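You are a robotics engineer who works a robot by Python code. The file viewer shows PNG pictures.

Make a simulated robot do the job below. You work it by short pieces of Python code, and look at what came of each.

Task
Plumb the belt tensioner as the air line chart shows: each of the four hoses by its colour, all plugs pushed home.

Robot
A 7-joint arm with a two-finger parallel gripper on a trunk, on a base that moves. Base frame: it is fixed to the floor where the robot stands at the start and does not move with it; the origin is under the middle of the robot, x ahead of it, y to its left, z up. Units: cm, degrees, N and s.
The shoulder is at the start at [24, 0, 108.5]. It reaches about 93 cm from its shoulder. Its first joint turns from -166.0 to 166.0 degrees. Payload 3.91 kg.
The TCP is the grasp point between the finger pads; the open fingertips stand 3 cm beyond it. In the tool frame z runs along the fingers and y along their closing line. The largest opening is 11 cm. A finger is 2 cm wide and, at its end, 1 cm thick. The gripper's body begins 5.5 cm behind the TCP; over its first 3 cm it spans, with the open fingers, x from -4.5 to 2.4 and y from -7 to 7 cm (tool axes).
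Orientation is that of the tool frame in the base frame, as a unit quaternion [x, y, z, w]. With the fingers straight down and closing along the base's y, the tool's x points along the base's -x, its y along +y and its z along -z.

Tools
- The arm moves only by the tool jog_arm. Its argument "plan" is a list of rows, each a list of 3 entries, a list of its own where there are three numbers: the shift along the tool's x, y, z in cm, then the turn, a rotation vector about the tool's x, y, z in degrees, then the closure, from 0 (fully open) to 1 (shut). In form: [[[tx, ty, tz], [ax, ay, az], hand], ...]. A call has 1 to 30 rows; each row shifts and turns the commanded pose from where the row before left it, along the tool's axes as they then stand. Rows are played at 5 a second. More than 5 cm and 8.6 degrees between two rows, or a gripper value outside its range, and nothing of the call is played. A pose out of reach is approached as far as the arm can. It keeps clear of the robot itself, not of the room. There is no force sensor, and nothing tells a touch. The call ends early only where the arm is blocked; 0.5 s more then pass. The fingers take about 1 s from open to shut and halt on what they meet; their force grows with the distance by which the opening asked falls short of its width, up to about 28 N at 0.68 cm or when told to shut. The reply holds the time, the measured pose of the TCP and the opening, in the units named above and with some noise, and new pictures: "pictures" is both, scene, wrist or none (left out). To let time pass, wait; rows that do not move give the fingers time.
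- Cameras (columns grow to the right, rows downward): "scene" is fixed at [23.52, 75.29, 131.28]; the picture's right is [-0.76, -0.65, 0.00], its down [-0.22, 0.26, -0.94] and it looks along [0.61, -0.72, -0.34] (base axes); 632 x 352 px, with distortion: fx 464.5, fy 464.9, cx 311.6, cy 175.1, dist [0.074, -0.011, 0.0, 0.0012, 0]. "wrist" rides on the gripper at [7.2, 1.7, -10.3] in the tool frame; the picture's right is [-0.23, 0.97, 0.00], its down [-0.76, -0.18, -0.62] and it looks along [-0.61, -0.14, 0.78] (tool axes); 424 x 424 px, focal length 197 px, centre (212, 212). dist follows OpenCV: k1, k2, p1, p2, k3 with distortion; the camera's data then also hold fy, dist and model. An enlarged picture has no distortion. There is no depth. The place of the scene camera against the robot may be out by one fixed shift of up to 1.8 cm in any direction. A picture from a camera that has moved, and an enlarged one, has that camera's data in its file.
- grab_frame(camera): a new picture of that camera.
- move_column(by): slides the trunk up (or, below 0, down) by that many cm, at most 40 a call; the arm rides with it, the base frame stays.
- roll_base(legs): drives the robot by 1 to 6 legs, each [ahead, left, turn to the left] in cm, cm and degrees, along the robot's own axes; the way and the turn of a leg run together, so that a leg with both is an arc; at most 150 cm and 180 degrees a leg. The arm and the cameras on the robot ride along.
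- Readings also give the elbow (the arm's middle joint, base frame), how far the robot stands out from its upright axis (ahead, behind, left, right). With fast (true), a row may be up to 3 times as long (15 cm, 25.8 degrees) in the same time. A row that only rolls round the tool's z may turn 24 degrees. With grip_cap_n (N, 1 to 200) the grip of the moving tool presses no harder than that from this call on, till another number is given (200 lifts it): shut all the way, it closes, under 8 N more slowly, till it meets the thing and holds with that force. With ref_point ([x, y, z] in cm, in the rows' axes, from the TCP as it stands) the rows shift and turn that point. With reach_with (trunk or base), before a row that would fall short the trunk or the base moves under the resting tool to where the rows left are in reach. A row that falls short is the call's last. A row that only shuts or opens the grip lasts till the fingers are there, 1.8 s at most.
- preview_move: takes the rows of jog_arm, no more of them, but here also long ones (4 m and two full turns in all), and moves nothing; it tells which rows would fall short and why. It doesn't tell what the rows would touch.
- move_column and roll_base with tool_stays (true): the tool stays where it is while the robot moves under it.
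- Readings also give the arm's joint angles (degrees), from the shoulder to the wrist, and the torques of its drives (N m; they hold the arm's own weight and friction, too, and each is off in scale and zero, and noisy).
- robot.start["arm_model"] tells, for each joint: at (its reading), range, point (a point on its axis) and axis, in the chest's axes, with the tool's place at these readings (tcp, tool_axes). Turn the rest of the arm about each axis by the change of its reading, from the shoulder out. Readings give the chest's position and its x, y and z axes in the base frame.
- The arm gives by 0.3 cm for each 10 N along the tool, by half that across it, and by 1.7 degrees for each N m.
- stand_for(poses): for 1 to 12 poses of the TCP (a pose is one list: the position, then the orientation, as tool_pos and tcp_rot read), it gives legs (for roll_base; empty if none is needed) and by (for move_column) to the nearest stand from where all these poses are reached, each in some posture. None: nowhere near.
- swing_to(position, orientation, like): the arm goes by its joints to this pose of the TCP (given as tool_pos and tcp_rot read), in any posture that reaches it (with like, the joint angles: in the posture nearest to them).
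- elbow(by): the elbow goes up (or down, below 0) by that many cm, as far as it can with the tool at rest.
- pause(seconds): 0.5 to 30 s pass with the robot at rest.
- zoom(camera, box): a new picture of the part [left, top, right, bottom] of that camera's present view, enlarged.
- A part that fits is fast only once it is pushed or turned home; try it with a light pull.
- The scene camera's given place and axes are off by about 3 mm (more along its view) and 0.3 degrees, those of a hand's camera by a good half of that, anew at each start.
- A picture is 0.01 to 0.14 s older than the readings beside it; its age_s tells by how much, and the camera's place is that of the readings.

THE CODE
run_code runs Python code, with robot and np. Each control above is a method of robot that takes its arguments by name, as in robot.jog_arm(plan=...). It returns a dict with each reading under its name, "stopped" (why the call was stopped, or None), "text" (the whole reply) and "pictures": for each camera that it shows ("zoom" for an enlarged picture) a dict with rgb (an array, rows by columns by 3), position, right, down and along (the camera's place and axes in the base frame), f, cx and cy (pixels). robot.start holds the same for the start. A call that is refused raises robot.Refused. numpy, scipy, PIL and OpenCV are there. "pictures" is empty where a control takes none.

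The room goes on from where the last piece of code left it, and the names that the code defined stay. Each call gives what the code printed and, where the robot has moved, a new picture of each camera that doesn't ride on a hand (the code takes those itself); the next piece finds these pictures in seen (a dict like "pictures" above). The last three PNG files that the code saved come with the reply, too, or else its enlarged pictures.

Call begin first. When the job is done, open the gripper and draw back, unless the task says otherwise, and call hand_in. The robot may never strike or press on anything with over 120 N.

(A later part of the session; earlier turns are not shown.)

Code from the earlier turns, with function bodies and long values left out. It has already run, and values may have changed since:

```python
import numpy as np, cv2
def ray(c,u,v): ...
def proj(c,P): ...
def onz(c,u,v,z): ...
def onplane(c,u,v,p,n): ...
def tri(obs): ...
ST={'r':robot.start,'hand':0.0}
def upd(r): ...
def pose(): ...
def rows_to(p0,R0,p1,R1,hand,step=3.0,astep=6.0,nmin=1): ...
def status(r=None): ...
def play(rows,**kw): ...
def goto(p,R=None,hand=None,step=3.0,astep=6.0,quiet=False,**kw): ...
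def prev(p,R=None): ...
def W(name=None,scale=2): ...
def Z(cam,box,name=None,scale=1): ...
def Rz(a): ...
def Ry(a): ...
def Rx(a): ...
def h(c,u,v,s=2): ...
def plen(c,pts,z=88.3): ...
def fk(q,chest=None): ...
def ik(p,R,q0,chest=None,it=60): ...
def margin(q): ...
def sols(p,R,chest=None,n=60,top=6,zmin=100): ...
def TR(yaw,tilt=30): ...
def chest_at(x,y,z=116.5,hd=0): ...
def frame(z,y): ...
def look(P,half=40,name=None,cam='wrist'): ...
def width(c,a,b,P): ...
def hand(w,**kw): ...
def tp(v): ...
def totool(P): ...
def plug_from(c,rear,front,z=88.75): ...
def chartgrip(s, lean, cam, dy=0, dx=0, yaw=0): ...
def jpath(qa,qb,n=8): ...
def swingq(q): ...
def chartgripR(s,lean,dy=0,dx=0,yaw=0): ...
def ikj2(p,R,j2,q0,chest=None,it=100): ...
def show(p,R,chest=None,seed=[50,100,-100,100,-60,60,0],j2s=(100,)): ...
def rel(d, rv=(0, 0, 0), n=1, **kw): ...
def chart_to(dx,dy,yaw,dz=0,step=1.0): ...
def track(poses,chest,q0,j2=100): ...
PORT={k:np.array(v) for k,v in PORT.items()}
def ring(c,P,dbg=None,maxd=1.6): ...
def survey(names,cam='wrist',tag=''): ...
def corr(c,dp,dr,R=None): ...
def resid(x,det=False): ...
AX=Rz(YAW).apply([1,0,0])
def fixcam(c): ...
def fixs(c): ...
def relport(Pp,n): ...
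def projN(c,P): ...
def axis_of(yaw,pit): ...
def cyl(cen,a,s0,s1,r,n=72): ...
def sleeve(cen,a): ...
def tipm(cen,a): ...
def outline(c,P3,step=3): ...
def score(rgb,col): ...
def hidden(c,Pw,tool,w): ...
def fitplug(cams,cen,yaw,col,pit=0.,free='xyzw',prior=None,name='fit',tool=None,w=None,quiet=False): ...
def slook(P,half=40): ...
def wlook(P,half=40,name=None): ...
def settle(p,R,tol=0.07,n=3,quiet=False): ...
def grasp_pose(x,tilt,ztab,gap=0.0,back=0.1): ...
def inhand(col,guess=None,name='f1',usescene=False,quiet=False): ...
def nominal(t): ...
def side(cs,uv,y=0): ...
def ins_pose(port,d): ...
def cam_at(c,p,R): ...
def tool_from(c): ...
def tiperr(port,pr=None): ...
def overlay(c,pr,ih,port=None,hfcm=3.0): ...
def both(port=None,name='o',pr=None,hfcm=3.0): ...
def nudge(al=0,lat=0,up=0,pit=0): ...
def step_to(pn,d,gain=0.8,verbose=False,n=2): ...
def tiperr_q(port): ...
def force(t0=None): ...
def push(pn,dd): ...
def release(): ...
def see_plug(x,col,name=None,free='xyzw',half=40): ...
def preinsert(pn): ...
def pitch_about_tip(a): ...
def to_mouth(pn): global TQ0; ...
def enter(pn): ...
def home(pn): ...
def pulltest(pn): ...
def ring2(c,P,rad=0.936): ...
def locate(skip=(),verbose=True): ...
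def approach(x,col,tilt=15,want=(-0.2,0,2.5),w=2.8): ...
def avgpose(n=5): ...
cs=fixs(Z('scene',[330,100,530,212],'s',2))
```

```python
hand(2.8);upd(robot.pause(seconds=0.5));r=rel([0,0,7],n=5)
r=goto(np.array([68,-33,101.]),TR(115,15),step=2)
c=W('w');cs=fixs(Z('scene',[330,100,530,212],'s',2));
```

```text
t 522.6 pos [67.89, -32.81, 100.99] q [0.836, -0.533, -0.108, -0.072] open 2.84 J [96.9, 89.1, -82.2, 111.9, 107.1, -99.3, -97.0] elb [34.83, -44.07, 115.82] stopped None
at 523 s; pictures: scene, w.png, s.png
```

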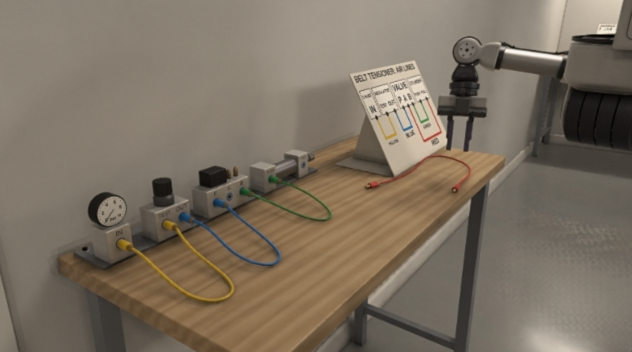

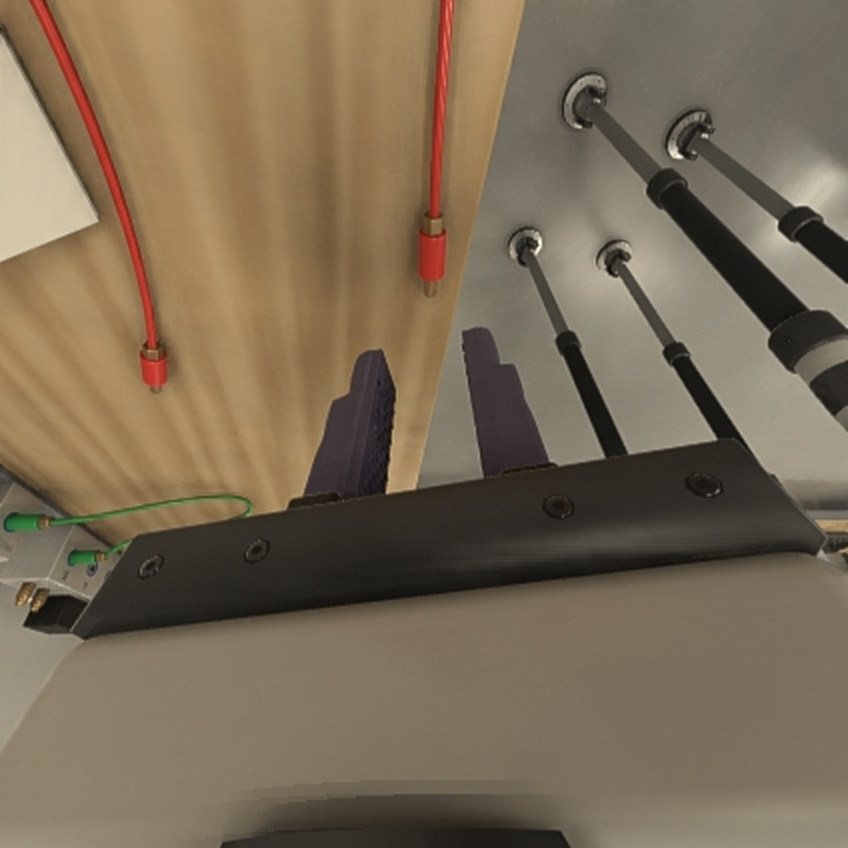

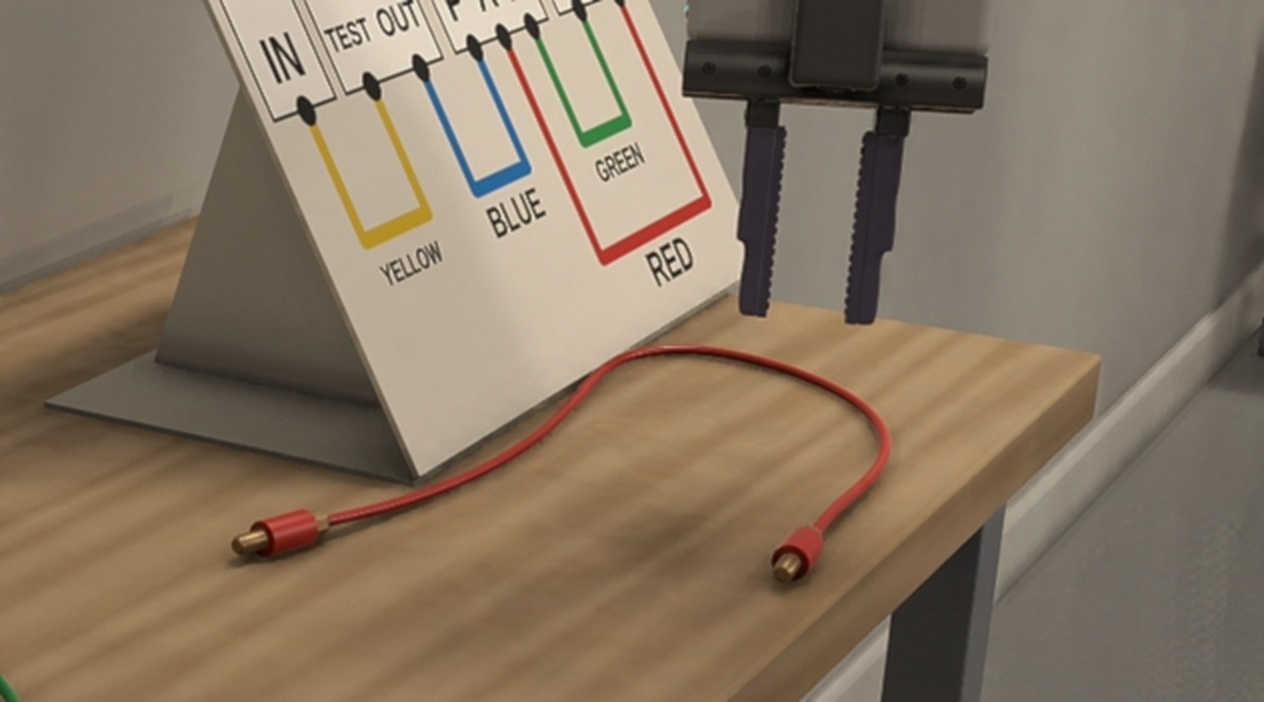

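```python
cen,yaw=plug_from(c,(432,240),(431,276))
x=np.r_[cen,yaw,0]
r=goto(x[:3]-TR(yaw,15).apply([-0.2,0,2.5])+[0,0,4],TR(yaw,15),step=2)
upd(robot.pause(seconds=0.5))
x=see_plug(x,'r','f1',free='xyw');print(x)
cw=cam_at(look(x[:3],40),*pose())
x2=fitplug([cw],x[:3],x[3],'r',free='xyzwp',name='f2')
if abs(x2[4])<1.5:
    x=approach2(x2,'r',w=2.8,z=88.88)
c=W('w')
```

```text
rear [ 66.72 -32.04  88.75] front [ 66.29 -29.96  88.75] len 2.12 yaw 101.5
t 523.9 pos [66.68, -31.76, 95.21] q [0.768, -0.628, -0.101, -0.08] open 2.84 J [100.8, 83.9, -88.5, 116.8, 100.0, -92.9, -84.3] elb [32.43, -43.74, 112.7] stopped None
[ 66.57 -31.2   88.75 100.55   0.  ]
plug centre [ 66.58 -31.3   88.85] yaw 100.7 pitch 1.9 n 132 med res 0.001
at 524 s; pictures: scene, f1.png, f2.png, w.png
```

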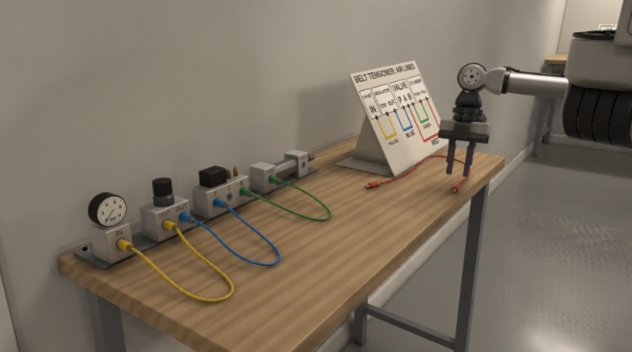

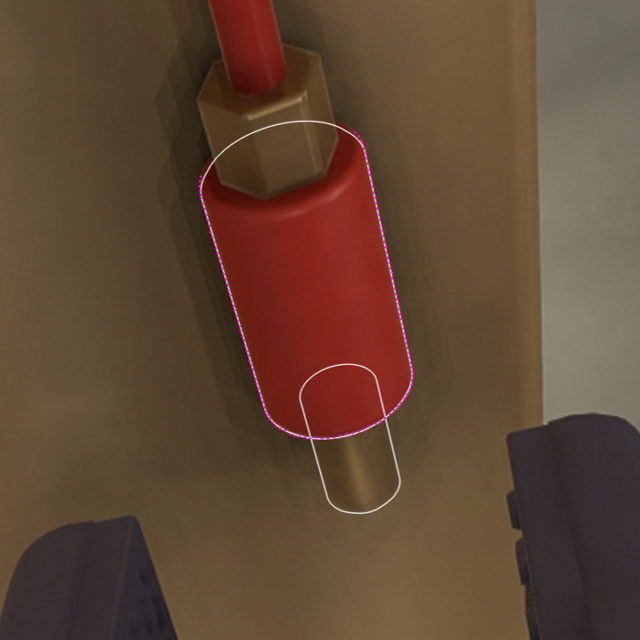

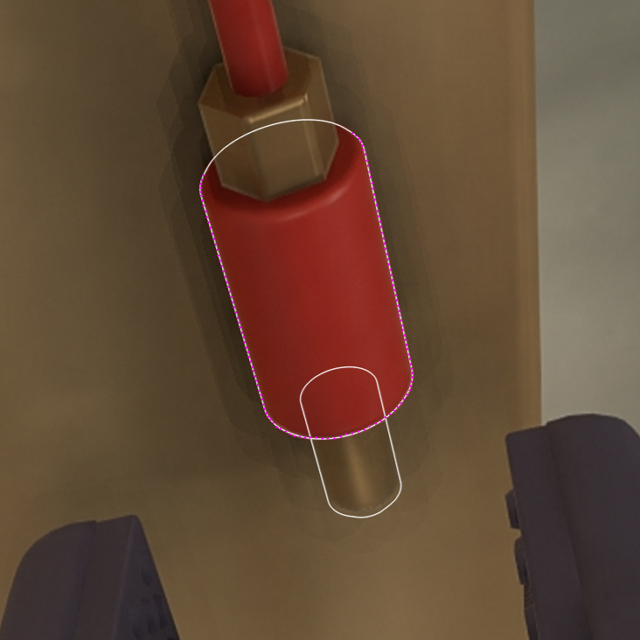

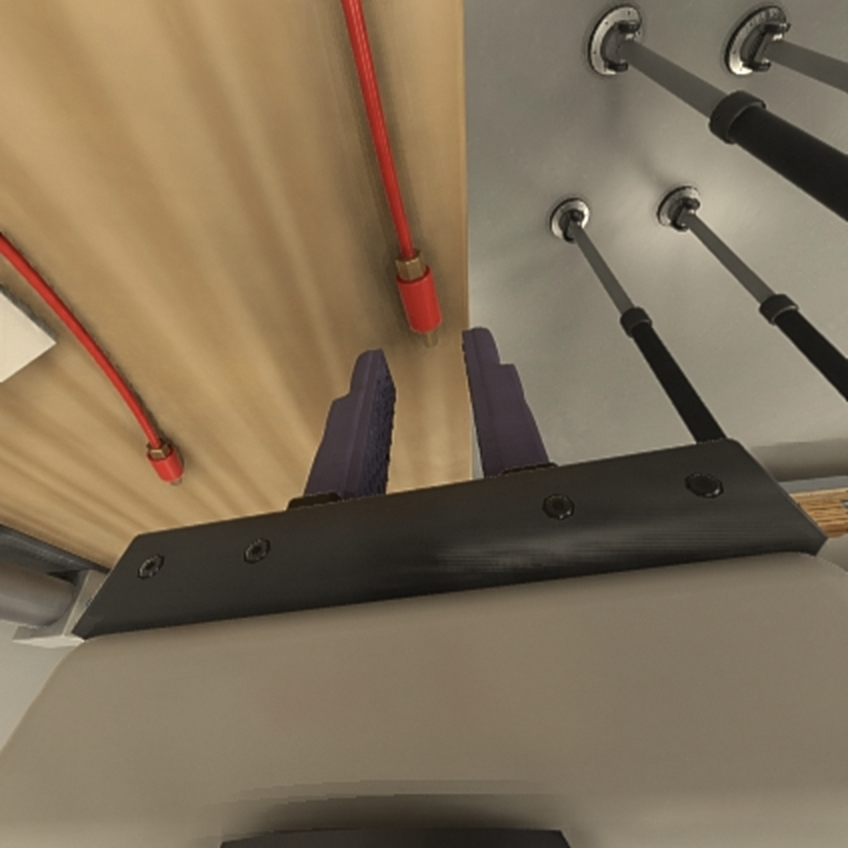

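```python
x=approach2(np.r_[x2[:4],0],'r',w=2.8,z=88.88)
pr=pose();cw=cam_at(look(x[:3],40),*pr)
xx=fitplug([cw],x[:3],x[3],'r',free='xyzw',name='f2',tool=pr);cc=pr[1].inv().apply(xx[:3]-pr[0]);print(cc)
if 2.3<cc[2]<2.62 and abs(cc[1])<0.25:
    cc[1]=0;ST['ih']=(cc,ST['ih'][1])
    r=hand(0);status(r)
    r=rel([1.5,1,4],n=4);upd(robot.pause(seconds=0.5));status()
    both(None,'o',pr=pose())
```

```text
plug [ 66.57 -31.5   88.88 100.61] in tool [ 0.53 -0.04  5.18] to go [ 0.05 -0.   -2.78] dyaw -0.1
plug [ 66.7  -31.33  88.88 100.46] in tool [-0.01 -0.09  3.52] to go [ 0.07  0.09 -1.04] dyaw -0.2
plug [ 66.58 -31.49  88.88 100.68] in tool [-0.08  0.07  2.57] to go [-0.05 -0.11 -0.09] dyaw 0.4
plug [ 66.57 -31.36  88.88 100.61] in tool [-0.27  0.02  2.69] to go [-0.04  0.11 -0.16] dyaw 0.4
plug [ 66.55 -31.42  88.88 100.64] in tool [-0.15 -0.05  2.41] to go [ 0.06 -0.06  0.08] dyaw 0.4
with free range [-0.21 -0.06  2.49]
expected in hand [-0.15  0.    2.41] tilt 14.8
t 530.9 pos [66.63, -32.18, 91.17] q [0.761, -0.636, -0.098, -0.084] open 2.84 J [101.7, 80.4, -92.4, 115.8, 95.3, -90.6, -85.1] elb [31.83, -43.21, 110.65] stopped None
plug centre [ 66.55 -31.34  88.81] yaw 100.7 pitch 0.0 n 126 med res 0.002
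[-0.21 -0.06  2.49]
t 531.7 pos [66.62, -32.18, 91.18] q [0.761, -0.636, -0.098, -0.084] open 1.39 J [101.7, 80.4, -92.4, 115.8, 95.3, -90.6, -85.1] elb [31.83, -43.21, 110.65] stopped None
t 533.5 pos [68.29, -31.17, 95.23] q [0.761, -0.636, -0.098, -0.084] open 1.39 J [98.5, 83.5, -87.8, 115.5, 100.0, -92.6, -81.9] elb [34.12, -43.58, 112.23] stopped None
at 533 s; pictures: scene, f1.png, f2.png, o.png
```

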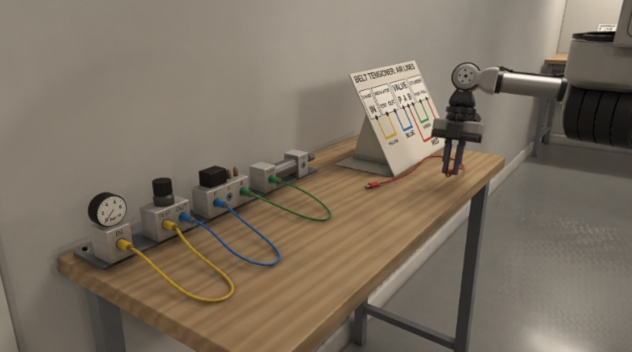

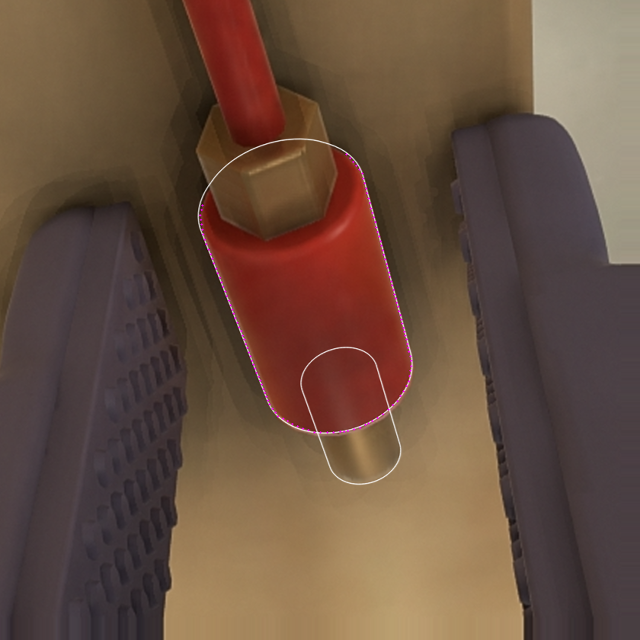

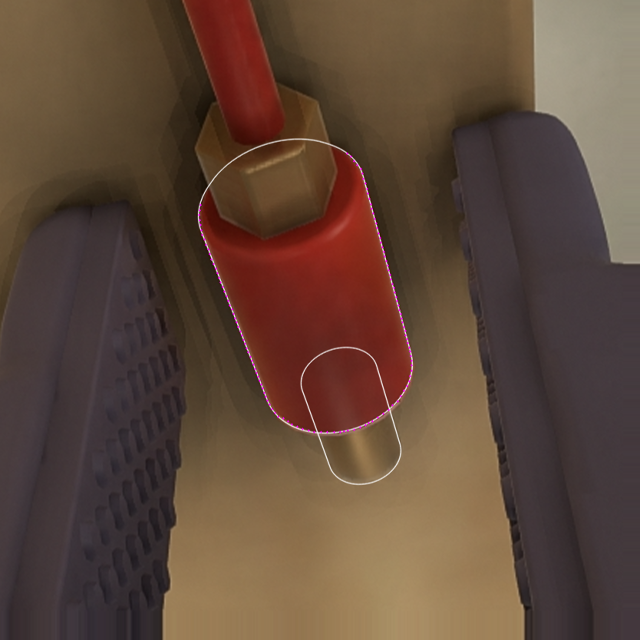

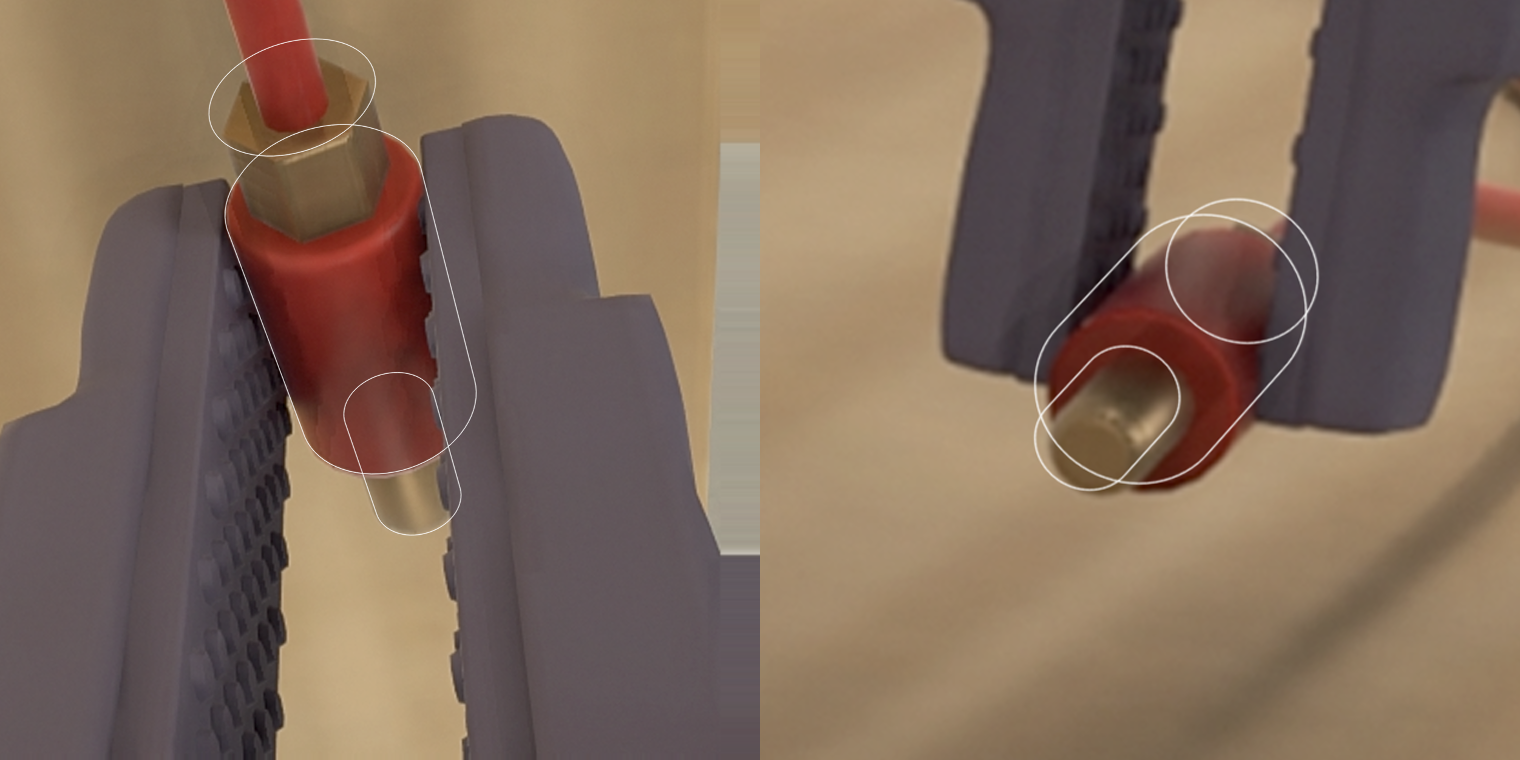

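```python
r=goto(np.array([72,-8,97.]),TR(80,15),step=1.5,astep=5)
cs=fixs(Z('scene',[280,100,520,234],'s',2));
r=goto(np.array([80,8,99.]),TR(45,15),step=1.5,astep=5)
upd(robot.pause(seconds=0.5));both(None,'o',pr=pose())
cs=fixs(Z('scene',[260,100,500,234],'s2',2));
```

```text
t 537.0 pos [71.95, -7.89, 97.14] q [-0.639, 0.758, 0.084, 0.101] open 1.39 J [74.6, 84.4, -87.1, 131.0, 93.8, -81.9, -23.6] elb [48.54, -41.1, 113.37] stopped None
t 539.9 pos [80.01, 7.93, 99.04] q [-0.379, 0.916, 0.056, 0.117] open 1.39 J [43.7, 90.6, -86.1, 118.3, 85.3, -79.9, 30.9] elb [63.83, -29.66, 116.52] stopped None
at 540 s; pictures: scene, s.png, o.png, s2.png
```

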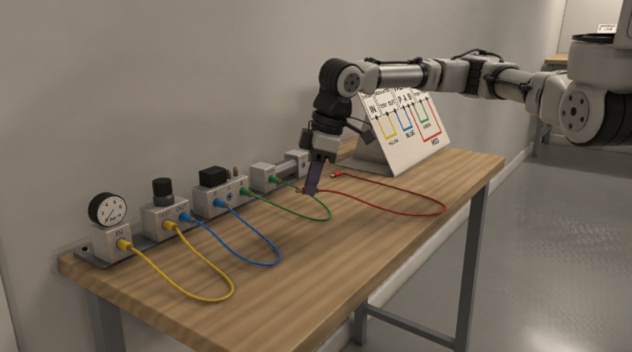

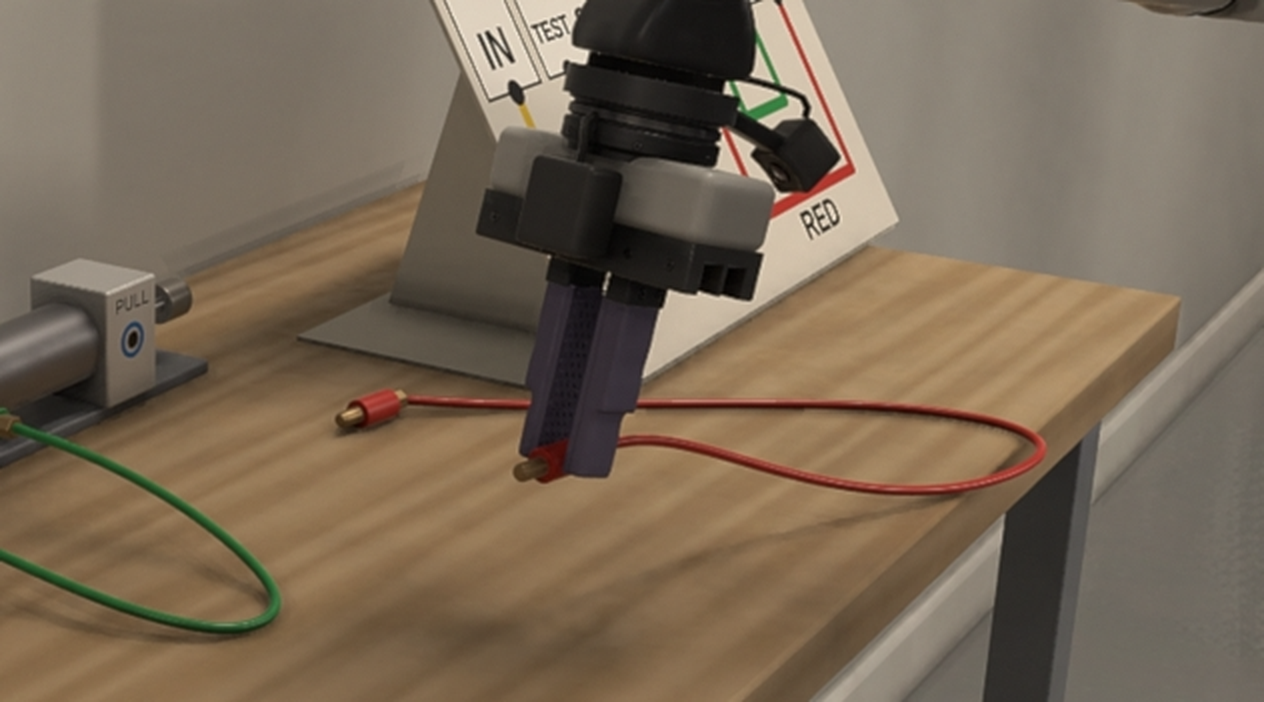

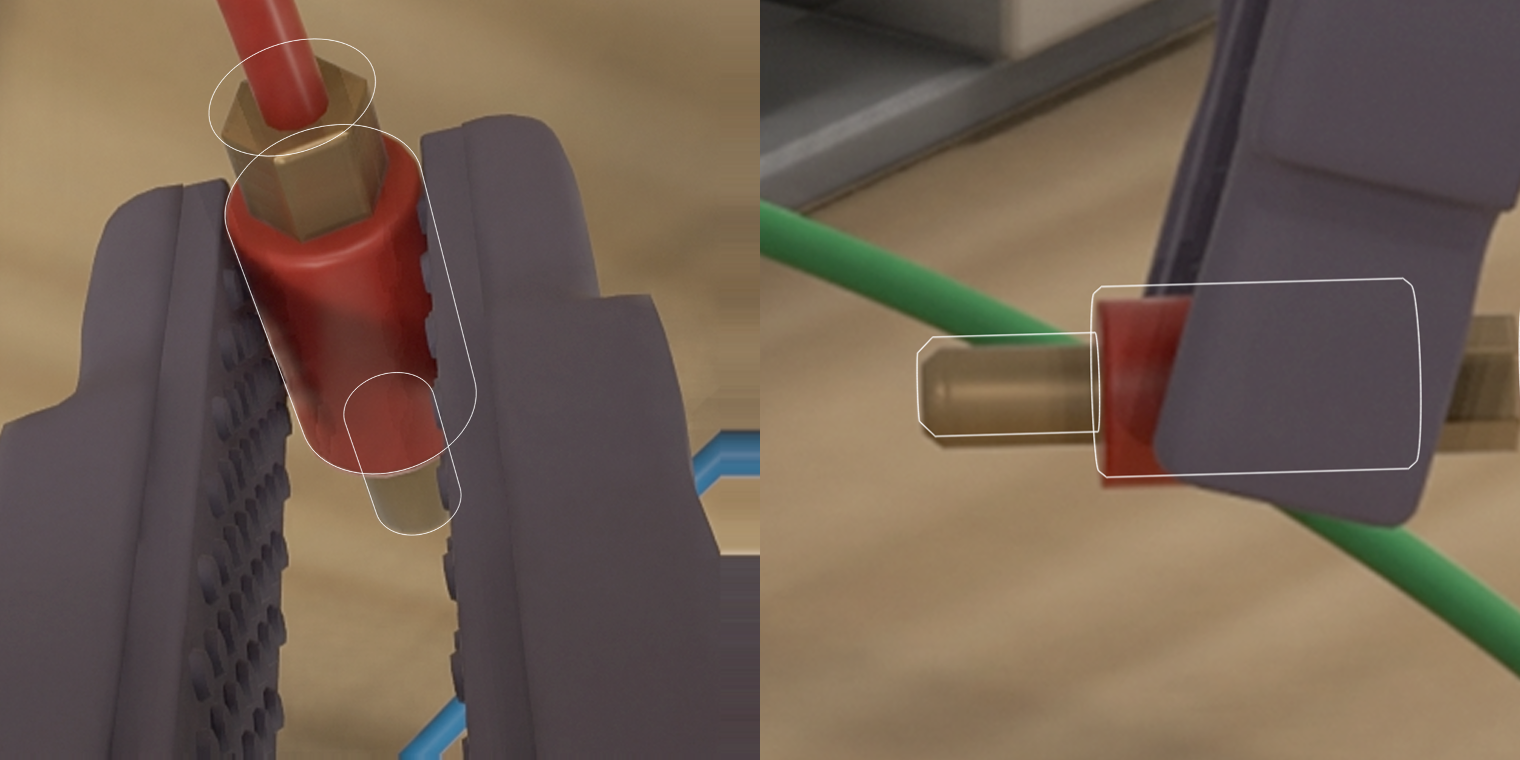

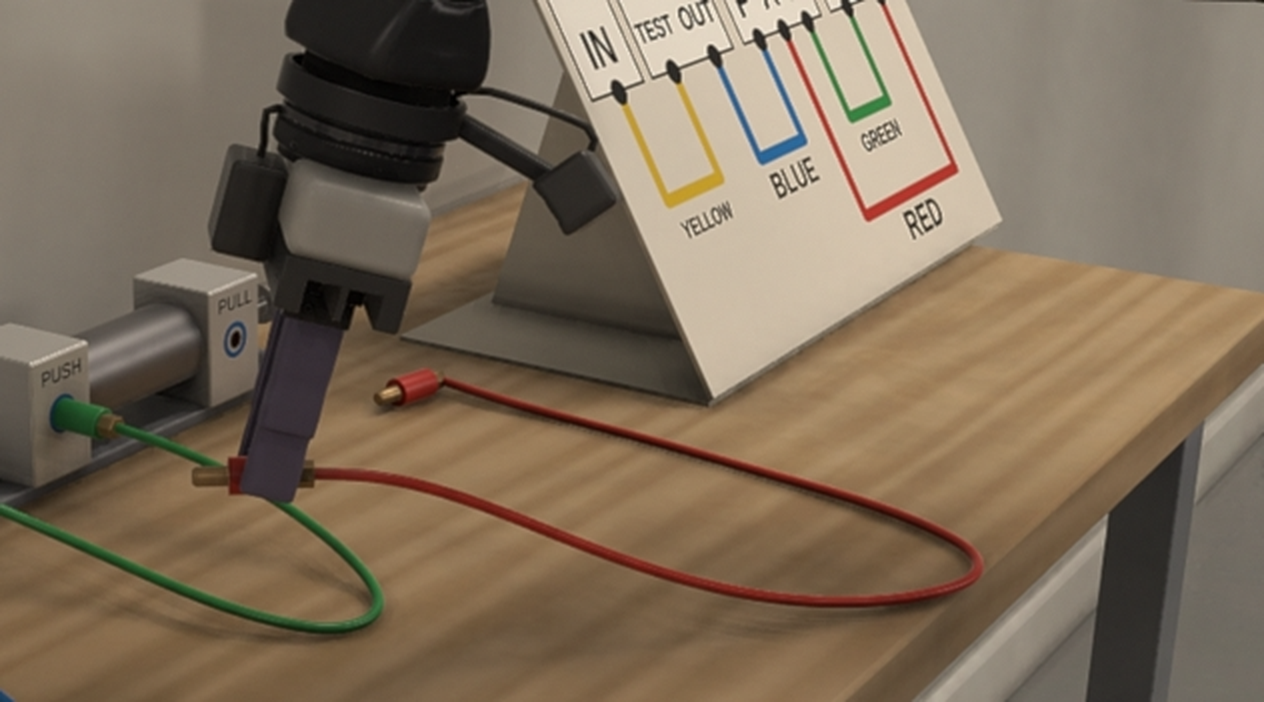

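```python
r=upd(robot.roll_base(legs=[[0.5,14,0]],tool_stays=True));status(r);print(r['robot x, y, heading'])
p,R=ins_pose(PORT['A'],7);r=goto(p+[0,0,3],R,step=1.5)
preinsert('A');c=W('w');status()
```

```text
t 543.8 pos [79.85, 7.79, 99.09] q [-0.38, 0.916, 0.054, 0.117] open 1.39 J [64.7, 88.7, -85.8, 122.3, 88.3, -79.5, 13.5] elb [54.53, -25.02, 116.24] stopped None
[11.49, 5.53, 1.1]
t 545.7 pos [88.31, 13.31, 97.48] q [-0.044, 0.991, 0.006, 0.129] open 1.39 J [46.7, 89.3, -89.1, 107.8, 77.1, -82.9, 57.5] elb [62.9, -17.46, 116.53] stopped None
t 547.8 pos [93.69, 13.4, 94.51] q [-0.045, 0.991, 0.006, 0.128] open 1.39 J [41.3, 87.6, -91.6, 95.6, 76.0, -79.2, 51.2] elb [65.32, -14.71, 115.63] stopped None
rings [('A', 53), ('P', 77), ('OUT', 77)] res/sigma [-0.1  0.2  0.5 -0.5 -0.4  0.2] vis-read [ 0.12 -0.02 -0.09]
  tip rel port: along -1.63 lat -0.14 up -0.03 | yaw 0.2 pitch 0.1
aim -1.10  tip rel port: along -1.11 lat -0.05 up -0.06 | yaw 0.2 pitch -0.1
t 549.4 pos [94.3, 13.57, 94.61] q [-0.045, 0.991, 0.006, 0.128] open 1.39 J [40.6, 87.5, -91.5, 94.4, 75.9, -79.1, 50.7] elb [65.37, -14.2, 115.47] stopped None
at 549 s; pictures: scene, o.png, w.png
```

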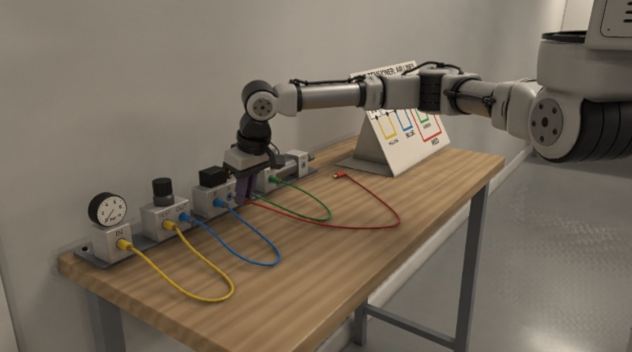

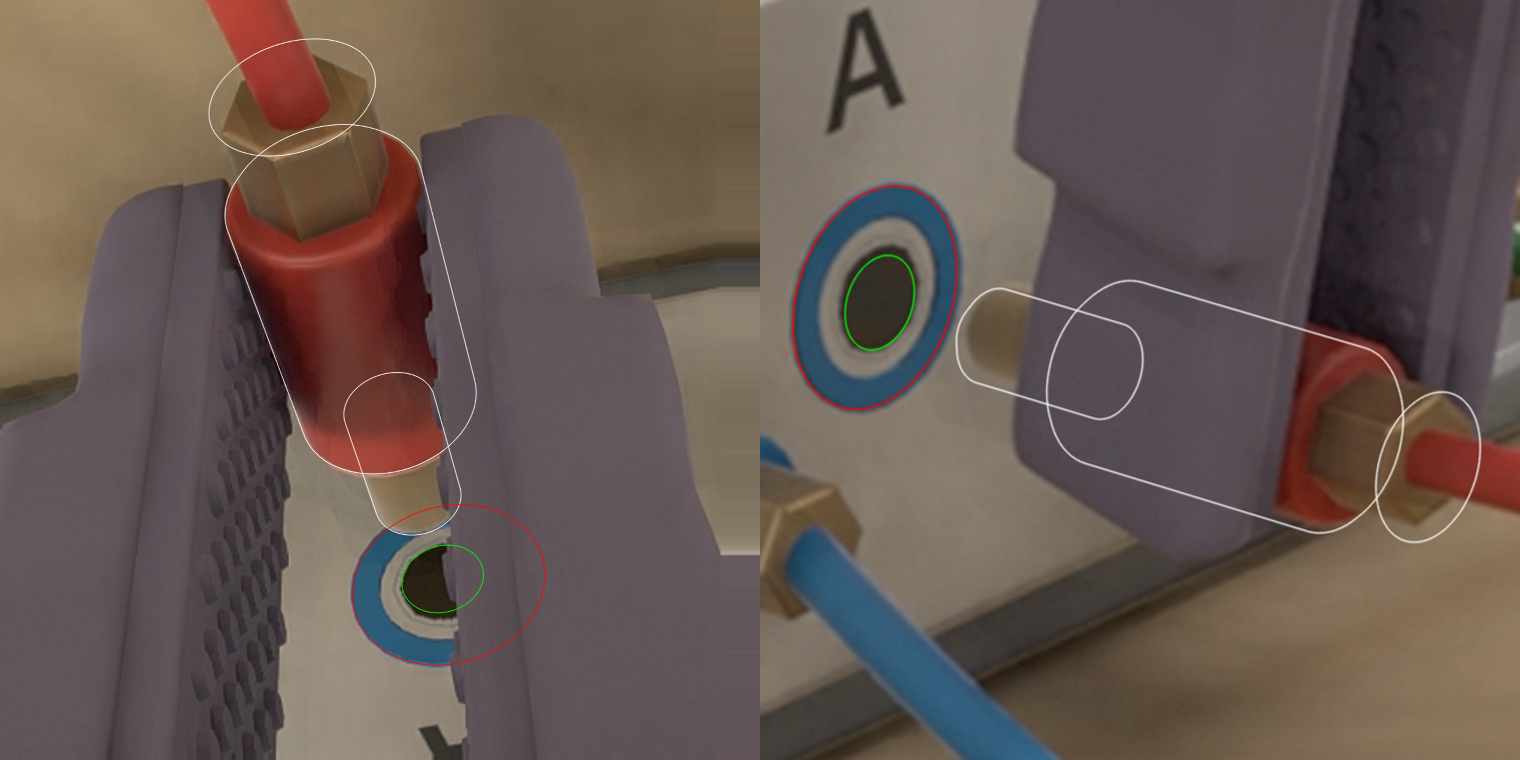

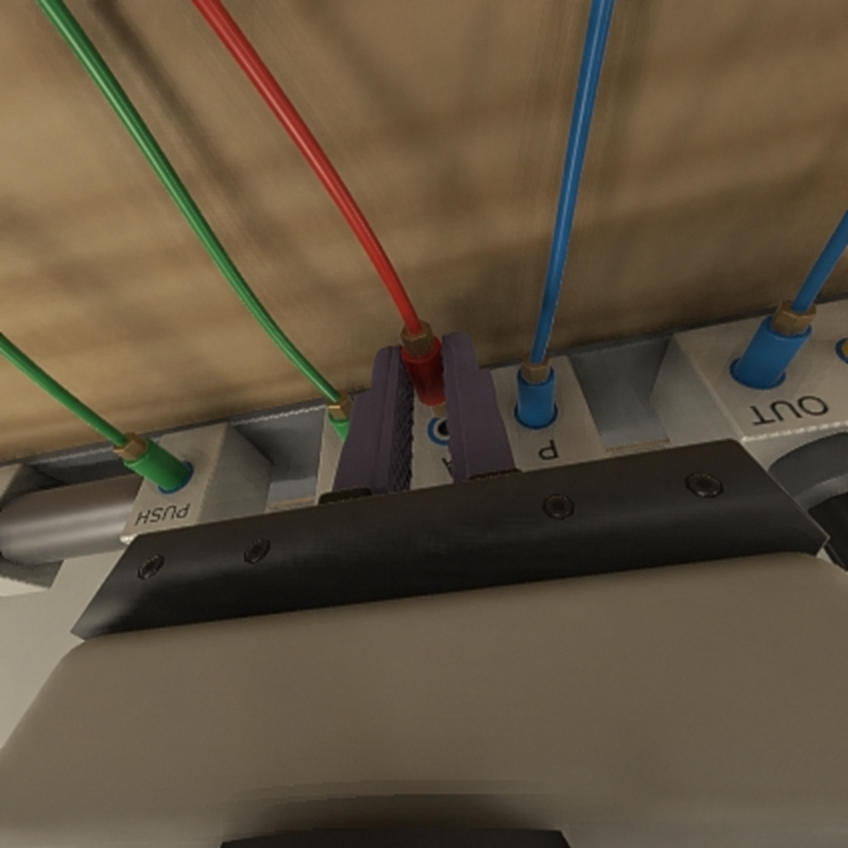

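```python
nudge(al=-0.06,up=0.05)
if to_mouth('A') and enter('A'):
    home('A');pulltest('A')
both(PORT['A']);status()
```

```text
tip rel port: along -1.17 lat -0.05 up -0.01 | yaw 0.2 pitch -0.1
aim -0.80  tip rel port: along -0.76 lat -0.04 up 0.07 | yaw 0.2 pitch 0.0
aim -0.50  tip rel port: along -0.53 lat 0.00 up -0.05 | yaw 0.2 pitch -0.1
aim -0.25  tip rel port: along -0.24 lat 0.03 up 0.03 | yaw 0.0 pitch -0.0
aim 0.10  tip rel port: along 0.19 lat -0.03 up 0.01 | yaw 0.1 pitch 0.0
    F [-0.16 -0.08  0.36]
aim 0.40  tip rel port: along 0.31 lat -0.00 up -0.04 | yaw 0.0 pitch -0.3
    F [1.91 1.54 2.51]
aim 0.70  tip rel port: along 0.53 lat -0.00 up -0.04 | yaw 0.1 pitch -0.4
    F [6.05 1.79 0.88]
cmd +0.30  tip rel port: along 0.86 lat -0.01 up -0.05 | yaw 0.1 pitch -0.5
    F [7.85 1.64 1.05]
cmd +0.30  tip rel port: along 0.94 lat 0.00 up -0.04 | yaw -0.1 pitch -0.8
    F [11.49  3.08  1.42]
cmd +0.30  tip rel port: along 1.24 lat 0.00 up -0.05 | yaw 0.1 pitch -0.7
    F [11.94  1.94  1.54]
cmd +0.20  tip rel port: along 1.44 lat 0.01 up -0.05 | yaw 0.1 pitch -0.8
    F [11.91  2.08  1.55]
cmd +0.20  tip rel port: along 1.48 lat 0.02 up -0.07 | yaw 0.2 pitch -0.9
    F [17.22  3.27  1.82]
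cmd +0.20  tip rel port: along 1.46 lat 0.02 up -0.08 | yaw 0.1 pitch -1.5
    F [24.76  3.7   2.08]
cmd -0.30  tip rel port: along 1.47 lat 0.02 up -0.07 | yaw 0.1 pitch -1.0
    F [17.49  3.54  1.93]
cmd -0.30  tip rel port: along 1.46 lat 0.01 up -0.03 | yaw -0.0 pitch -0.4
    F [7.19 2.55 2.  ]
cmd -0.20  tip rel port: along 1.46 lat 0.01 up -0.04 | yaw -0.0 pitch -0.3
    F [3.79 2.39 2.02]
cmd -0.20  tip rel port: along 1.47 lat 0.02 up -0.05 | yaw 0.1 pitch 0.1
    F [-2.7   0.76  0.98]
cmd -0.20  tip rel port: along 1.46 lat 0.01 up -0.03 | yaw 0.1 pitch 0.5
    F [-9.96 -0.23  2.87]
t 568.4 pos [96.93, 13.85, 94.46] q [-0.045, 0.99, 0.006, 0.134] open 1.39 J [37.8, 89.1, -91.5, 88.7, 77.7, -78.0, 48.0] elb [66.41, -12.81, 115.14] stopped None
at 568 s; pictures: scene, o.png
```

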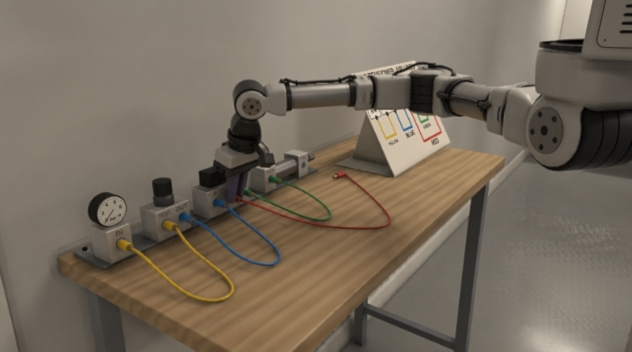

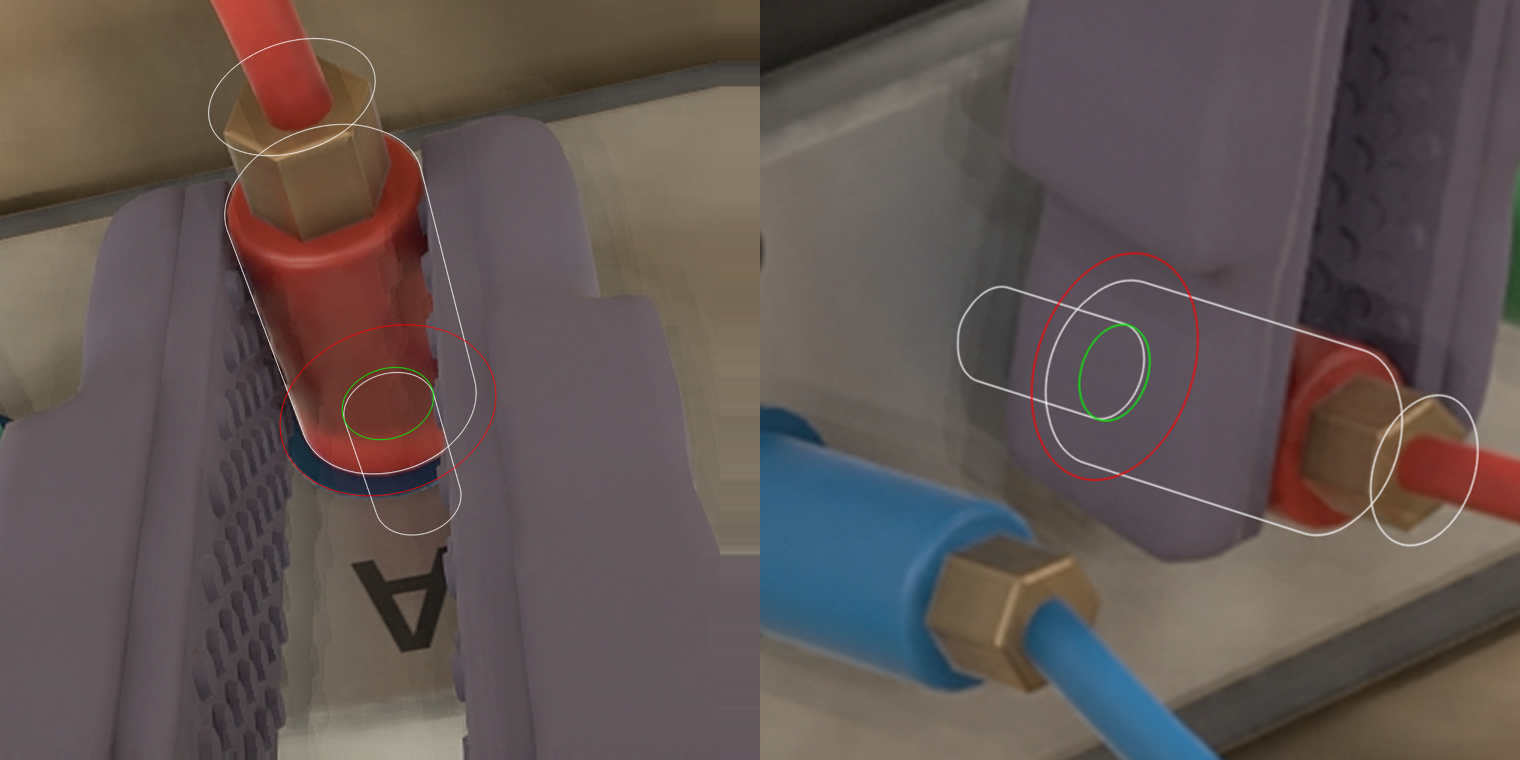

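```python
rel(0.28*AX); release(); PLUGGED=['PUSH','IN','B','TEST','OUT','P','A']
r=goto(np.array([88,-5,104.]),TR(5,15))
r=upd(robot.roll_base(legs=[[0,-10,0]]));status(r);print(r['robot x, y, heading'])
c=W('w');cs=fixs(Z('scene',[280,130,420,208],'s',2));
```

```text
t 571.6 pos [93.02, 13.43, 100.52] q [-0.046, 0.99, 0.007, 0.133] open 2.76 J [42.0, 94.4, -86.8, 97.0, 83.0, -83.0, 51.3] elb [64.53, -14.93, 118.35] stopped None
t 573.4 pos [87.89, -4.95, 103.8] q [-0.04, 0.991, 0.004, 0.129] open 2.76 J [67.5, 93.4, -82.1, 105.9, 86.9, -84.5, 34.9] elb [52.76, -25.56, 119.25] stopped None
t 575.0 pos [88.03, -14.61, 103.79] q [-0.042, 0.991, 0.004, 0.128] open 2.76 J [67.5, 93.5, -82.2, 105.9, 86.9, -84.6, 35.0] elb [53.08, -35.1, 119.44] stopped None
[11.62, -3.94, 0.8]
at 575 s; pictures: scene, w.png, s.png
```

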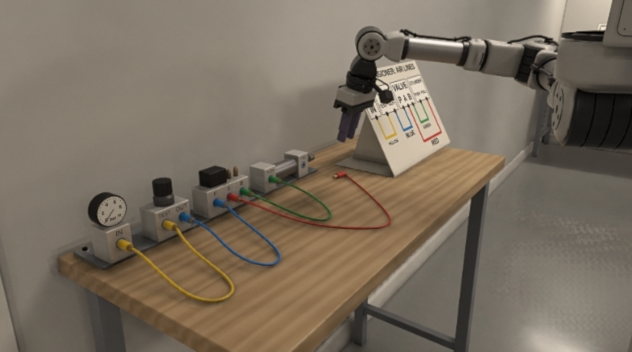

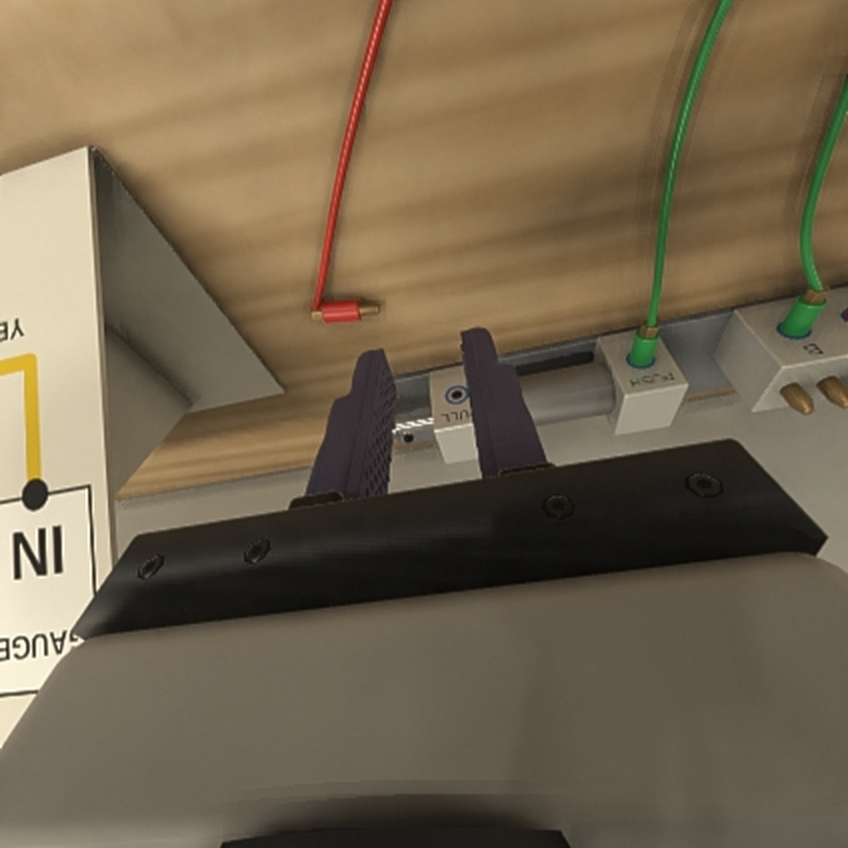

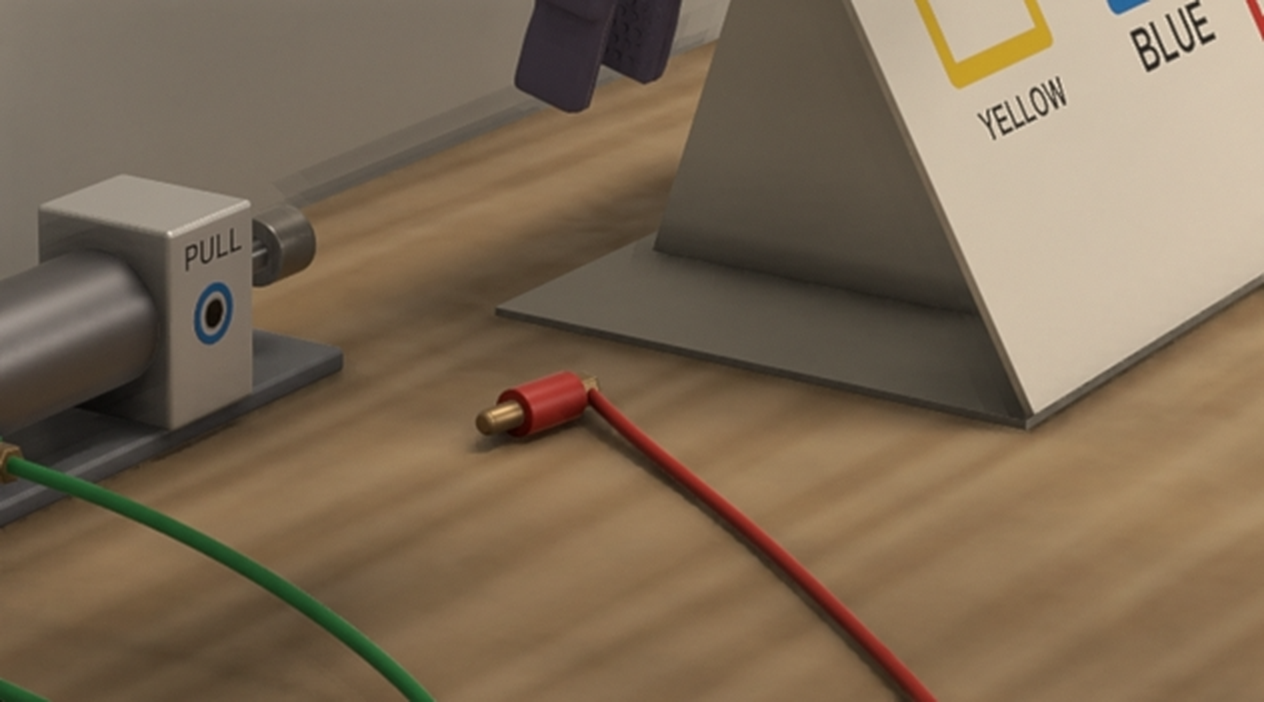

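```python
cen,yaw=plug_from(c,(325,312),(359,310))
xs=fitplug([cs,cam_at(look(cen,40),*pose())],cen,yaw,'r',free='xyzw',name='f2')
q0=ST['r']['joint angles']
track([((88,-14.6,103.8),TR(5,15)),((90,-15,102),TR(-50,15)),((93.5,-19,96),TR(yaw-180,15)),((93.5,-19,91.2),TR(yaw-180,15)),((91,-9,91.2),TR(yaw-195,15))],chest_at(11.6,-4),q0,j2=93)
```

```text
rear [ 94.51 -21.73  88.75] front [ 94.76 -19.37  88.75] len 2.37 yaw 83.9
plug centre [ 94.65 -20.6   88.67] yaw 84.4 pitch 0.0 n 176 med res 0.008
    [ 88. -15. 104.] m30 [ 66.  93. -82. 106.  87. -85.  35.] elbow [ 53. -35. 119.]
    [ 90. -15. 102.] m20 [ 58.  93. -85. 100.  79. -95.  91.] elbow [ 58. -33. 119.]
    [ 94. -19.  96.] m20 [ 50.  93. -95.  81.  82. -95. 127.] elbow [ 61. -29. 118.]
    [ 94. -19.  91.] m27 [  49.   93. -102.   80.   83.  -88.  128.] elbow [ 62. -29. 118.]
    [91. -9. 91.] m17 [  42.   93. -101.   86.   87.  -92.  155.] elbow [ 65. -26. 118.]
at 575 s; pictures: f2.png
```

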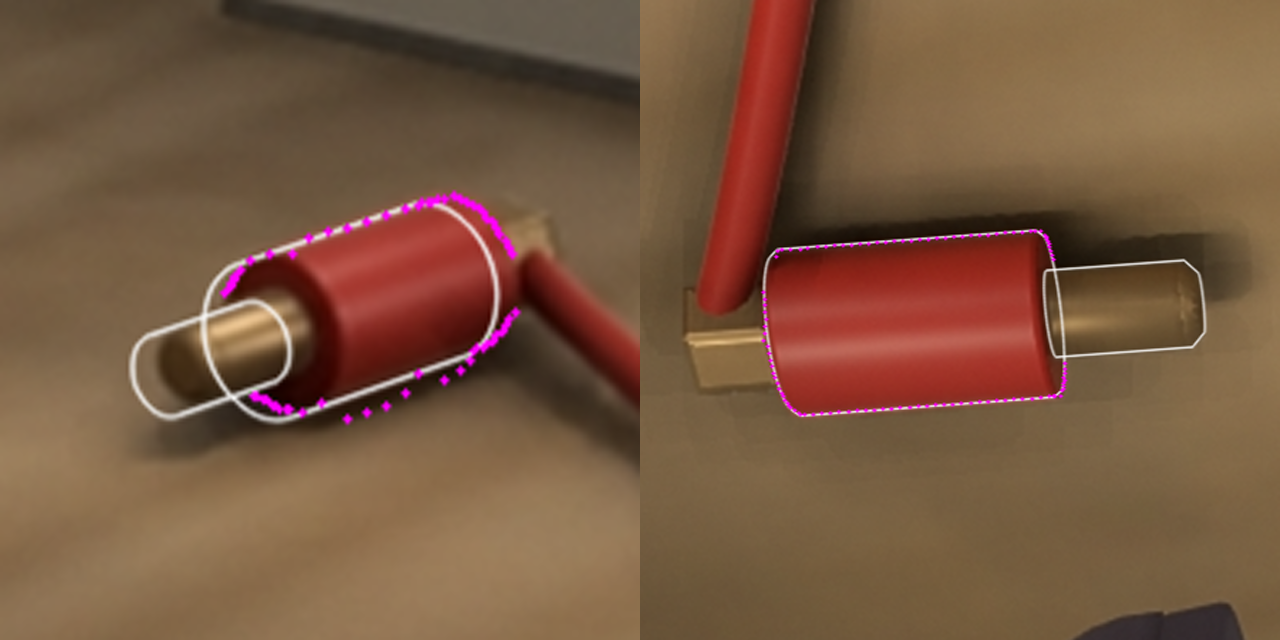

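```python
r=goto(np.array([89,-12,103.]),TR(-45,15),step=2,astep=6)
yr=xs[3]-180
r=goto(np.array([92,-15,101.]),TR(yr,15),step=2,astep=6)
xr=np.r_[xs[:2],88.8,yr,0]
r=goto(xr[:3]-TR(yr,15).apply([-0.2,0,2.5])+[0,0,4],TR(yr,15),step=1.5)
upd(robot.pause(seconds=0.5));c=W('w')
xx=see_plug(np.r_[xs[:2],88.8,xs[3],0],'r','f1',free='xyw');print(xx)
cs=fixs(Z('scene',[250,60,450,172],'s',2));
```

```text
t 577.2 pos [88.92, -11.94, 102.98] q [0.382, 0.915, -0.053, 0.121] open 2.76 J [58.2, 96.3, -85.8, 103.4, 81.9, -93.1, 91.0] elb [57.88, -32.02, 120.64] stopped None
t 579.5 pos [92.04, -15.17, 101.07] q [0.733, 0.669, -0.095, 0.086] open 2.76 J [50.4, 95.5, -89.2, 86.1, 84.3, -100.9, 130.7] elb [61.97, -28.87, 119.49] stopped None
t 581.3 pos [94.59, -19.52, 95.18] q [0.736, 0.665, -0.096, 0.089] open 2.76 J [49.8, 91.4, -93.5, 77.7, 79.6, -95.2, 124.2] elb [61.97, -28.45, 116.96] stopped None
[ 94.51 -20.6   88.8   84.16   0.  ]
at 582 s; pictures: scene, w.png, f1.png, s.png
```

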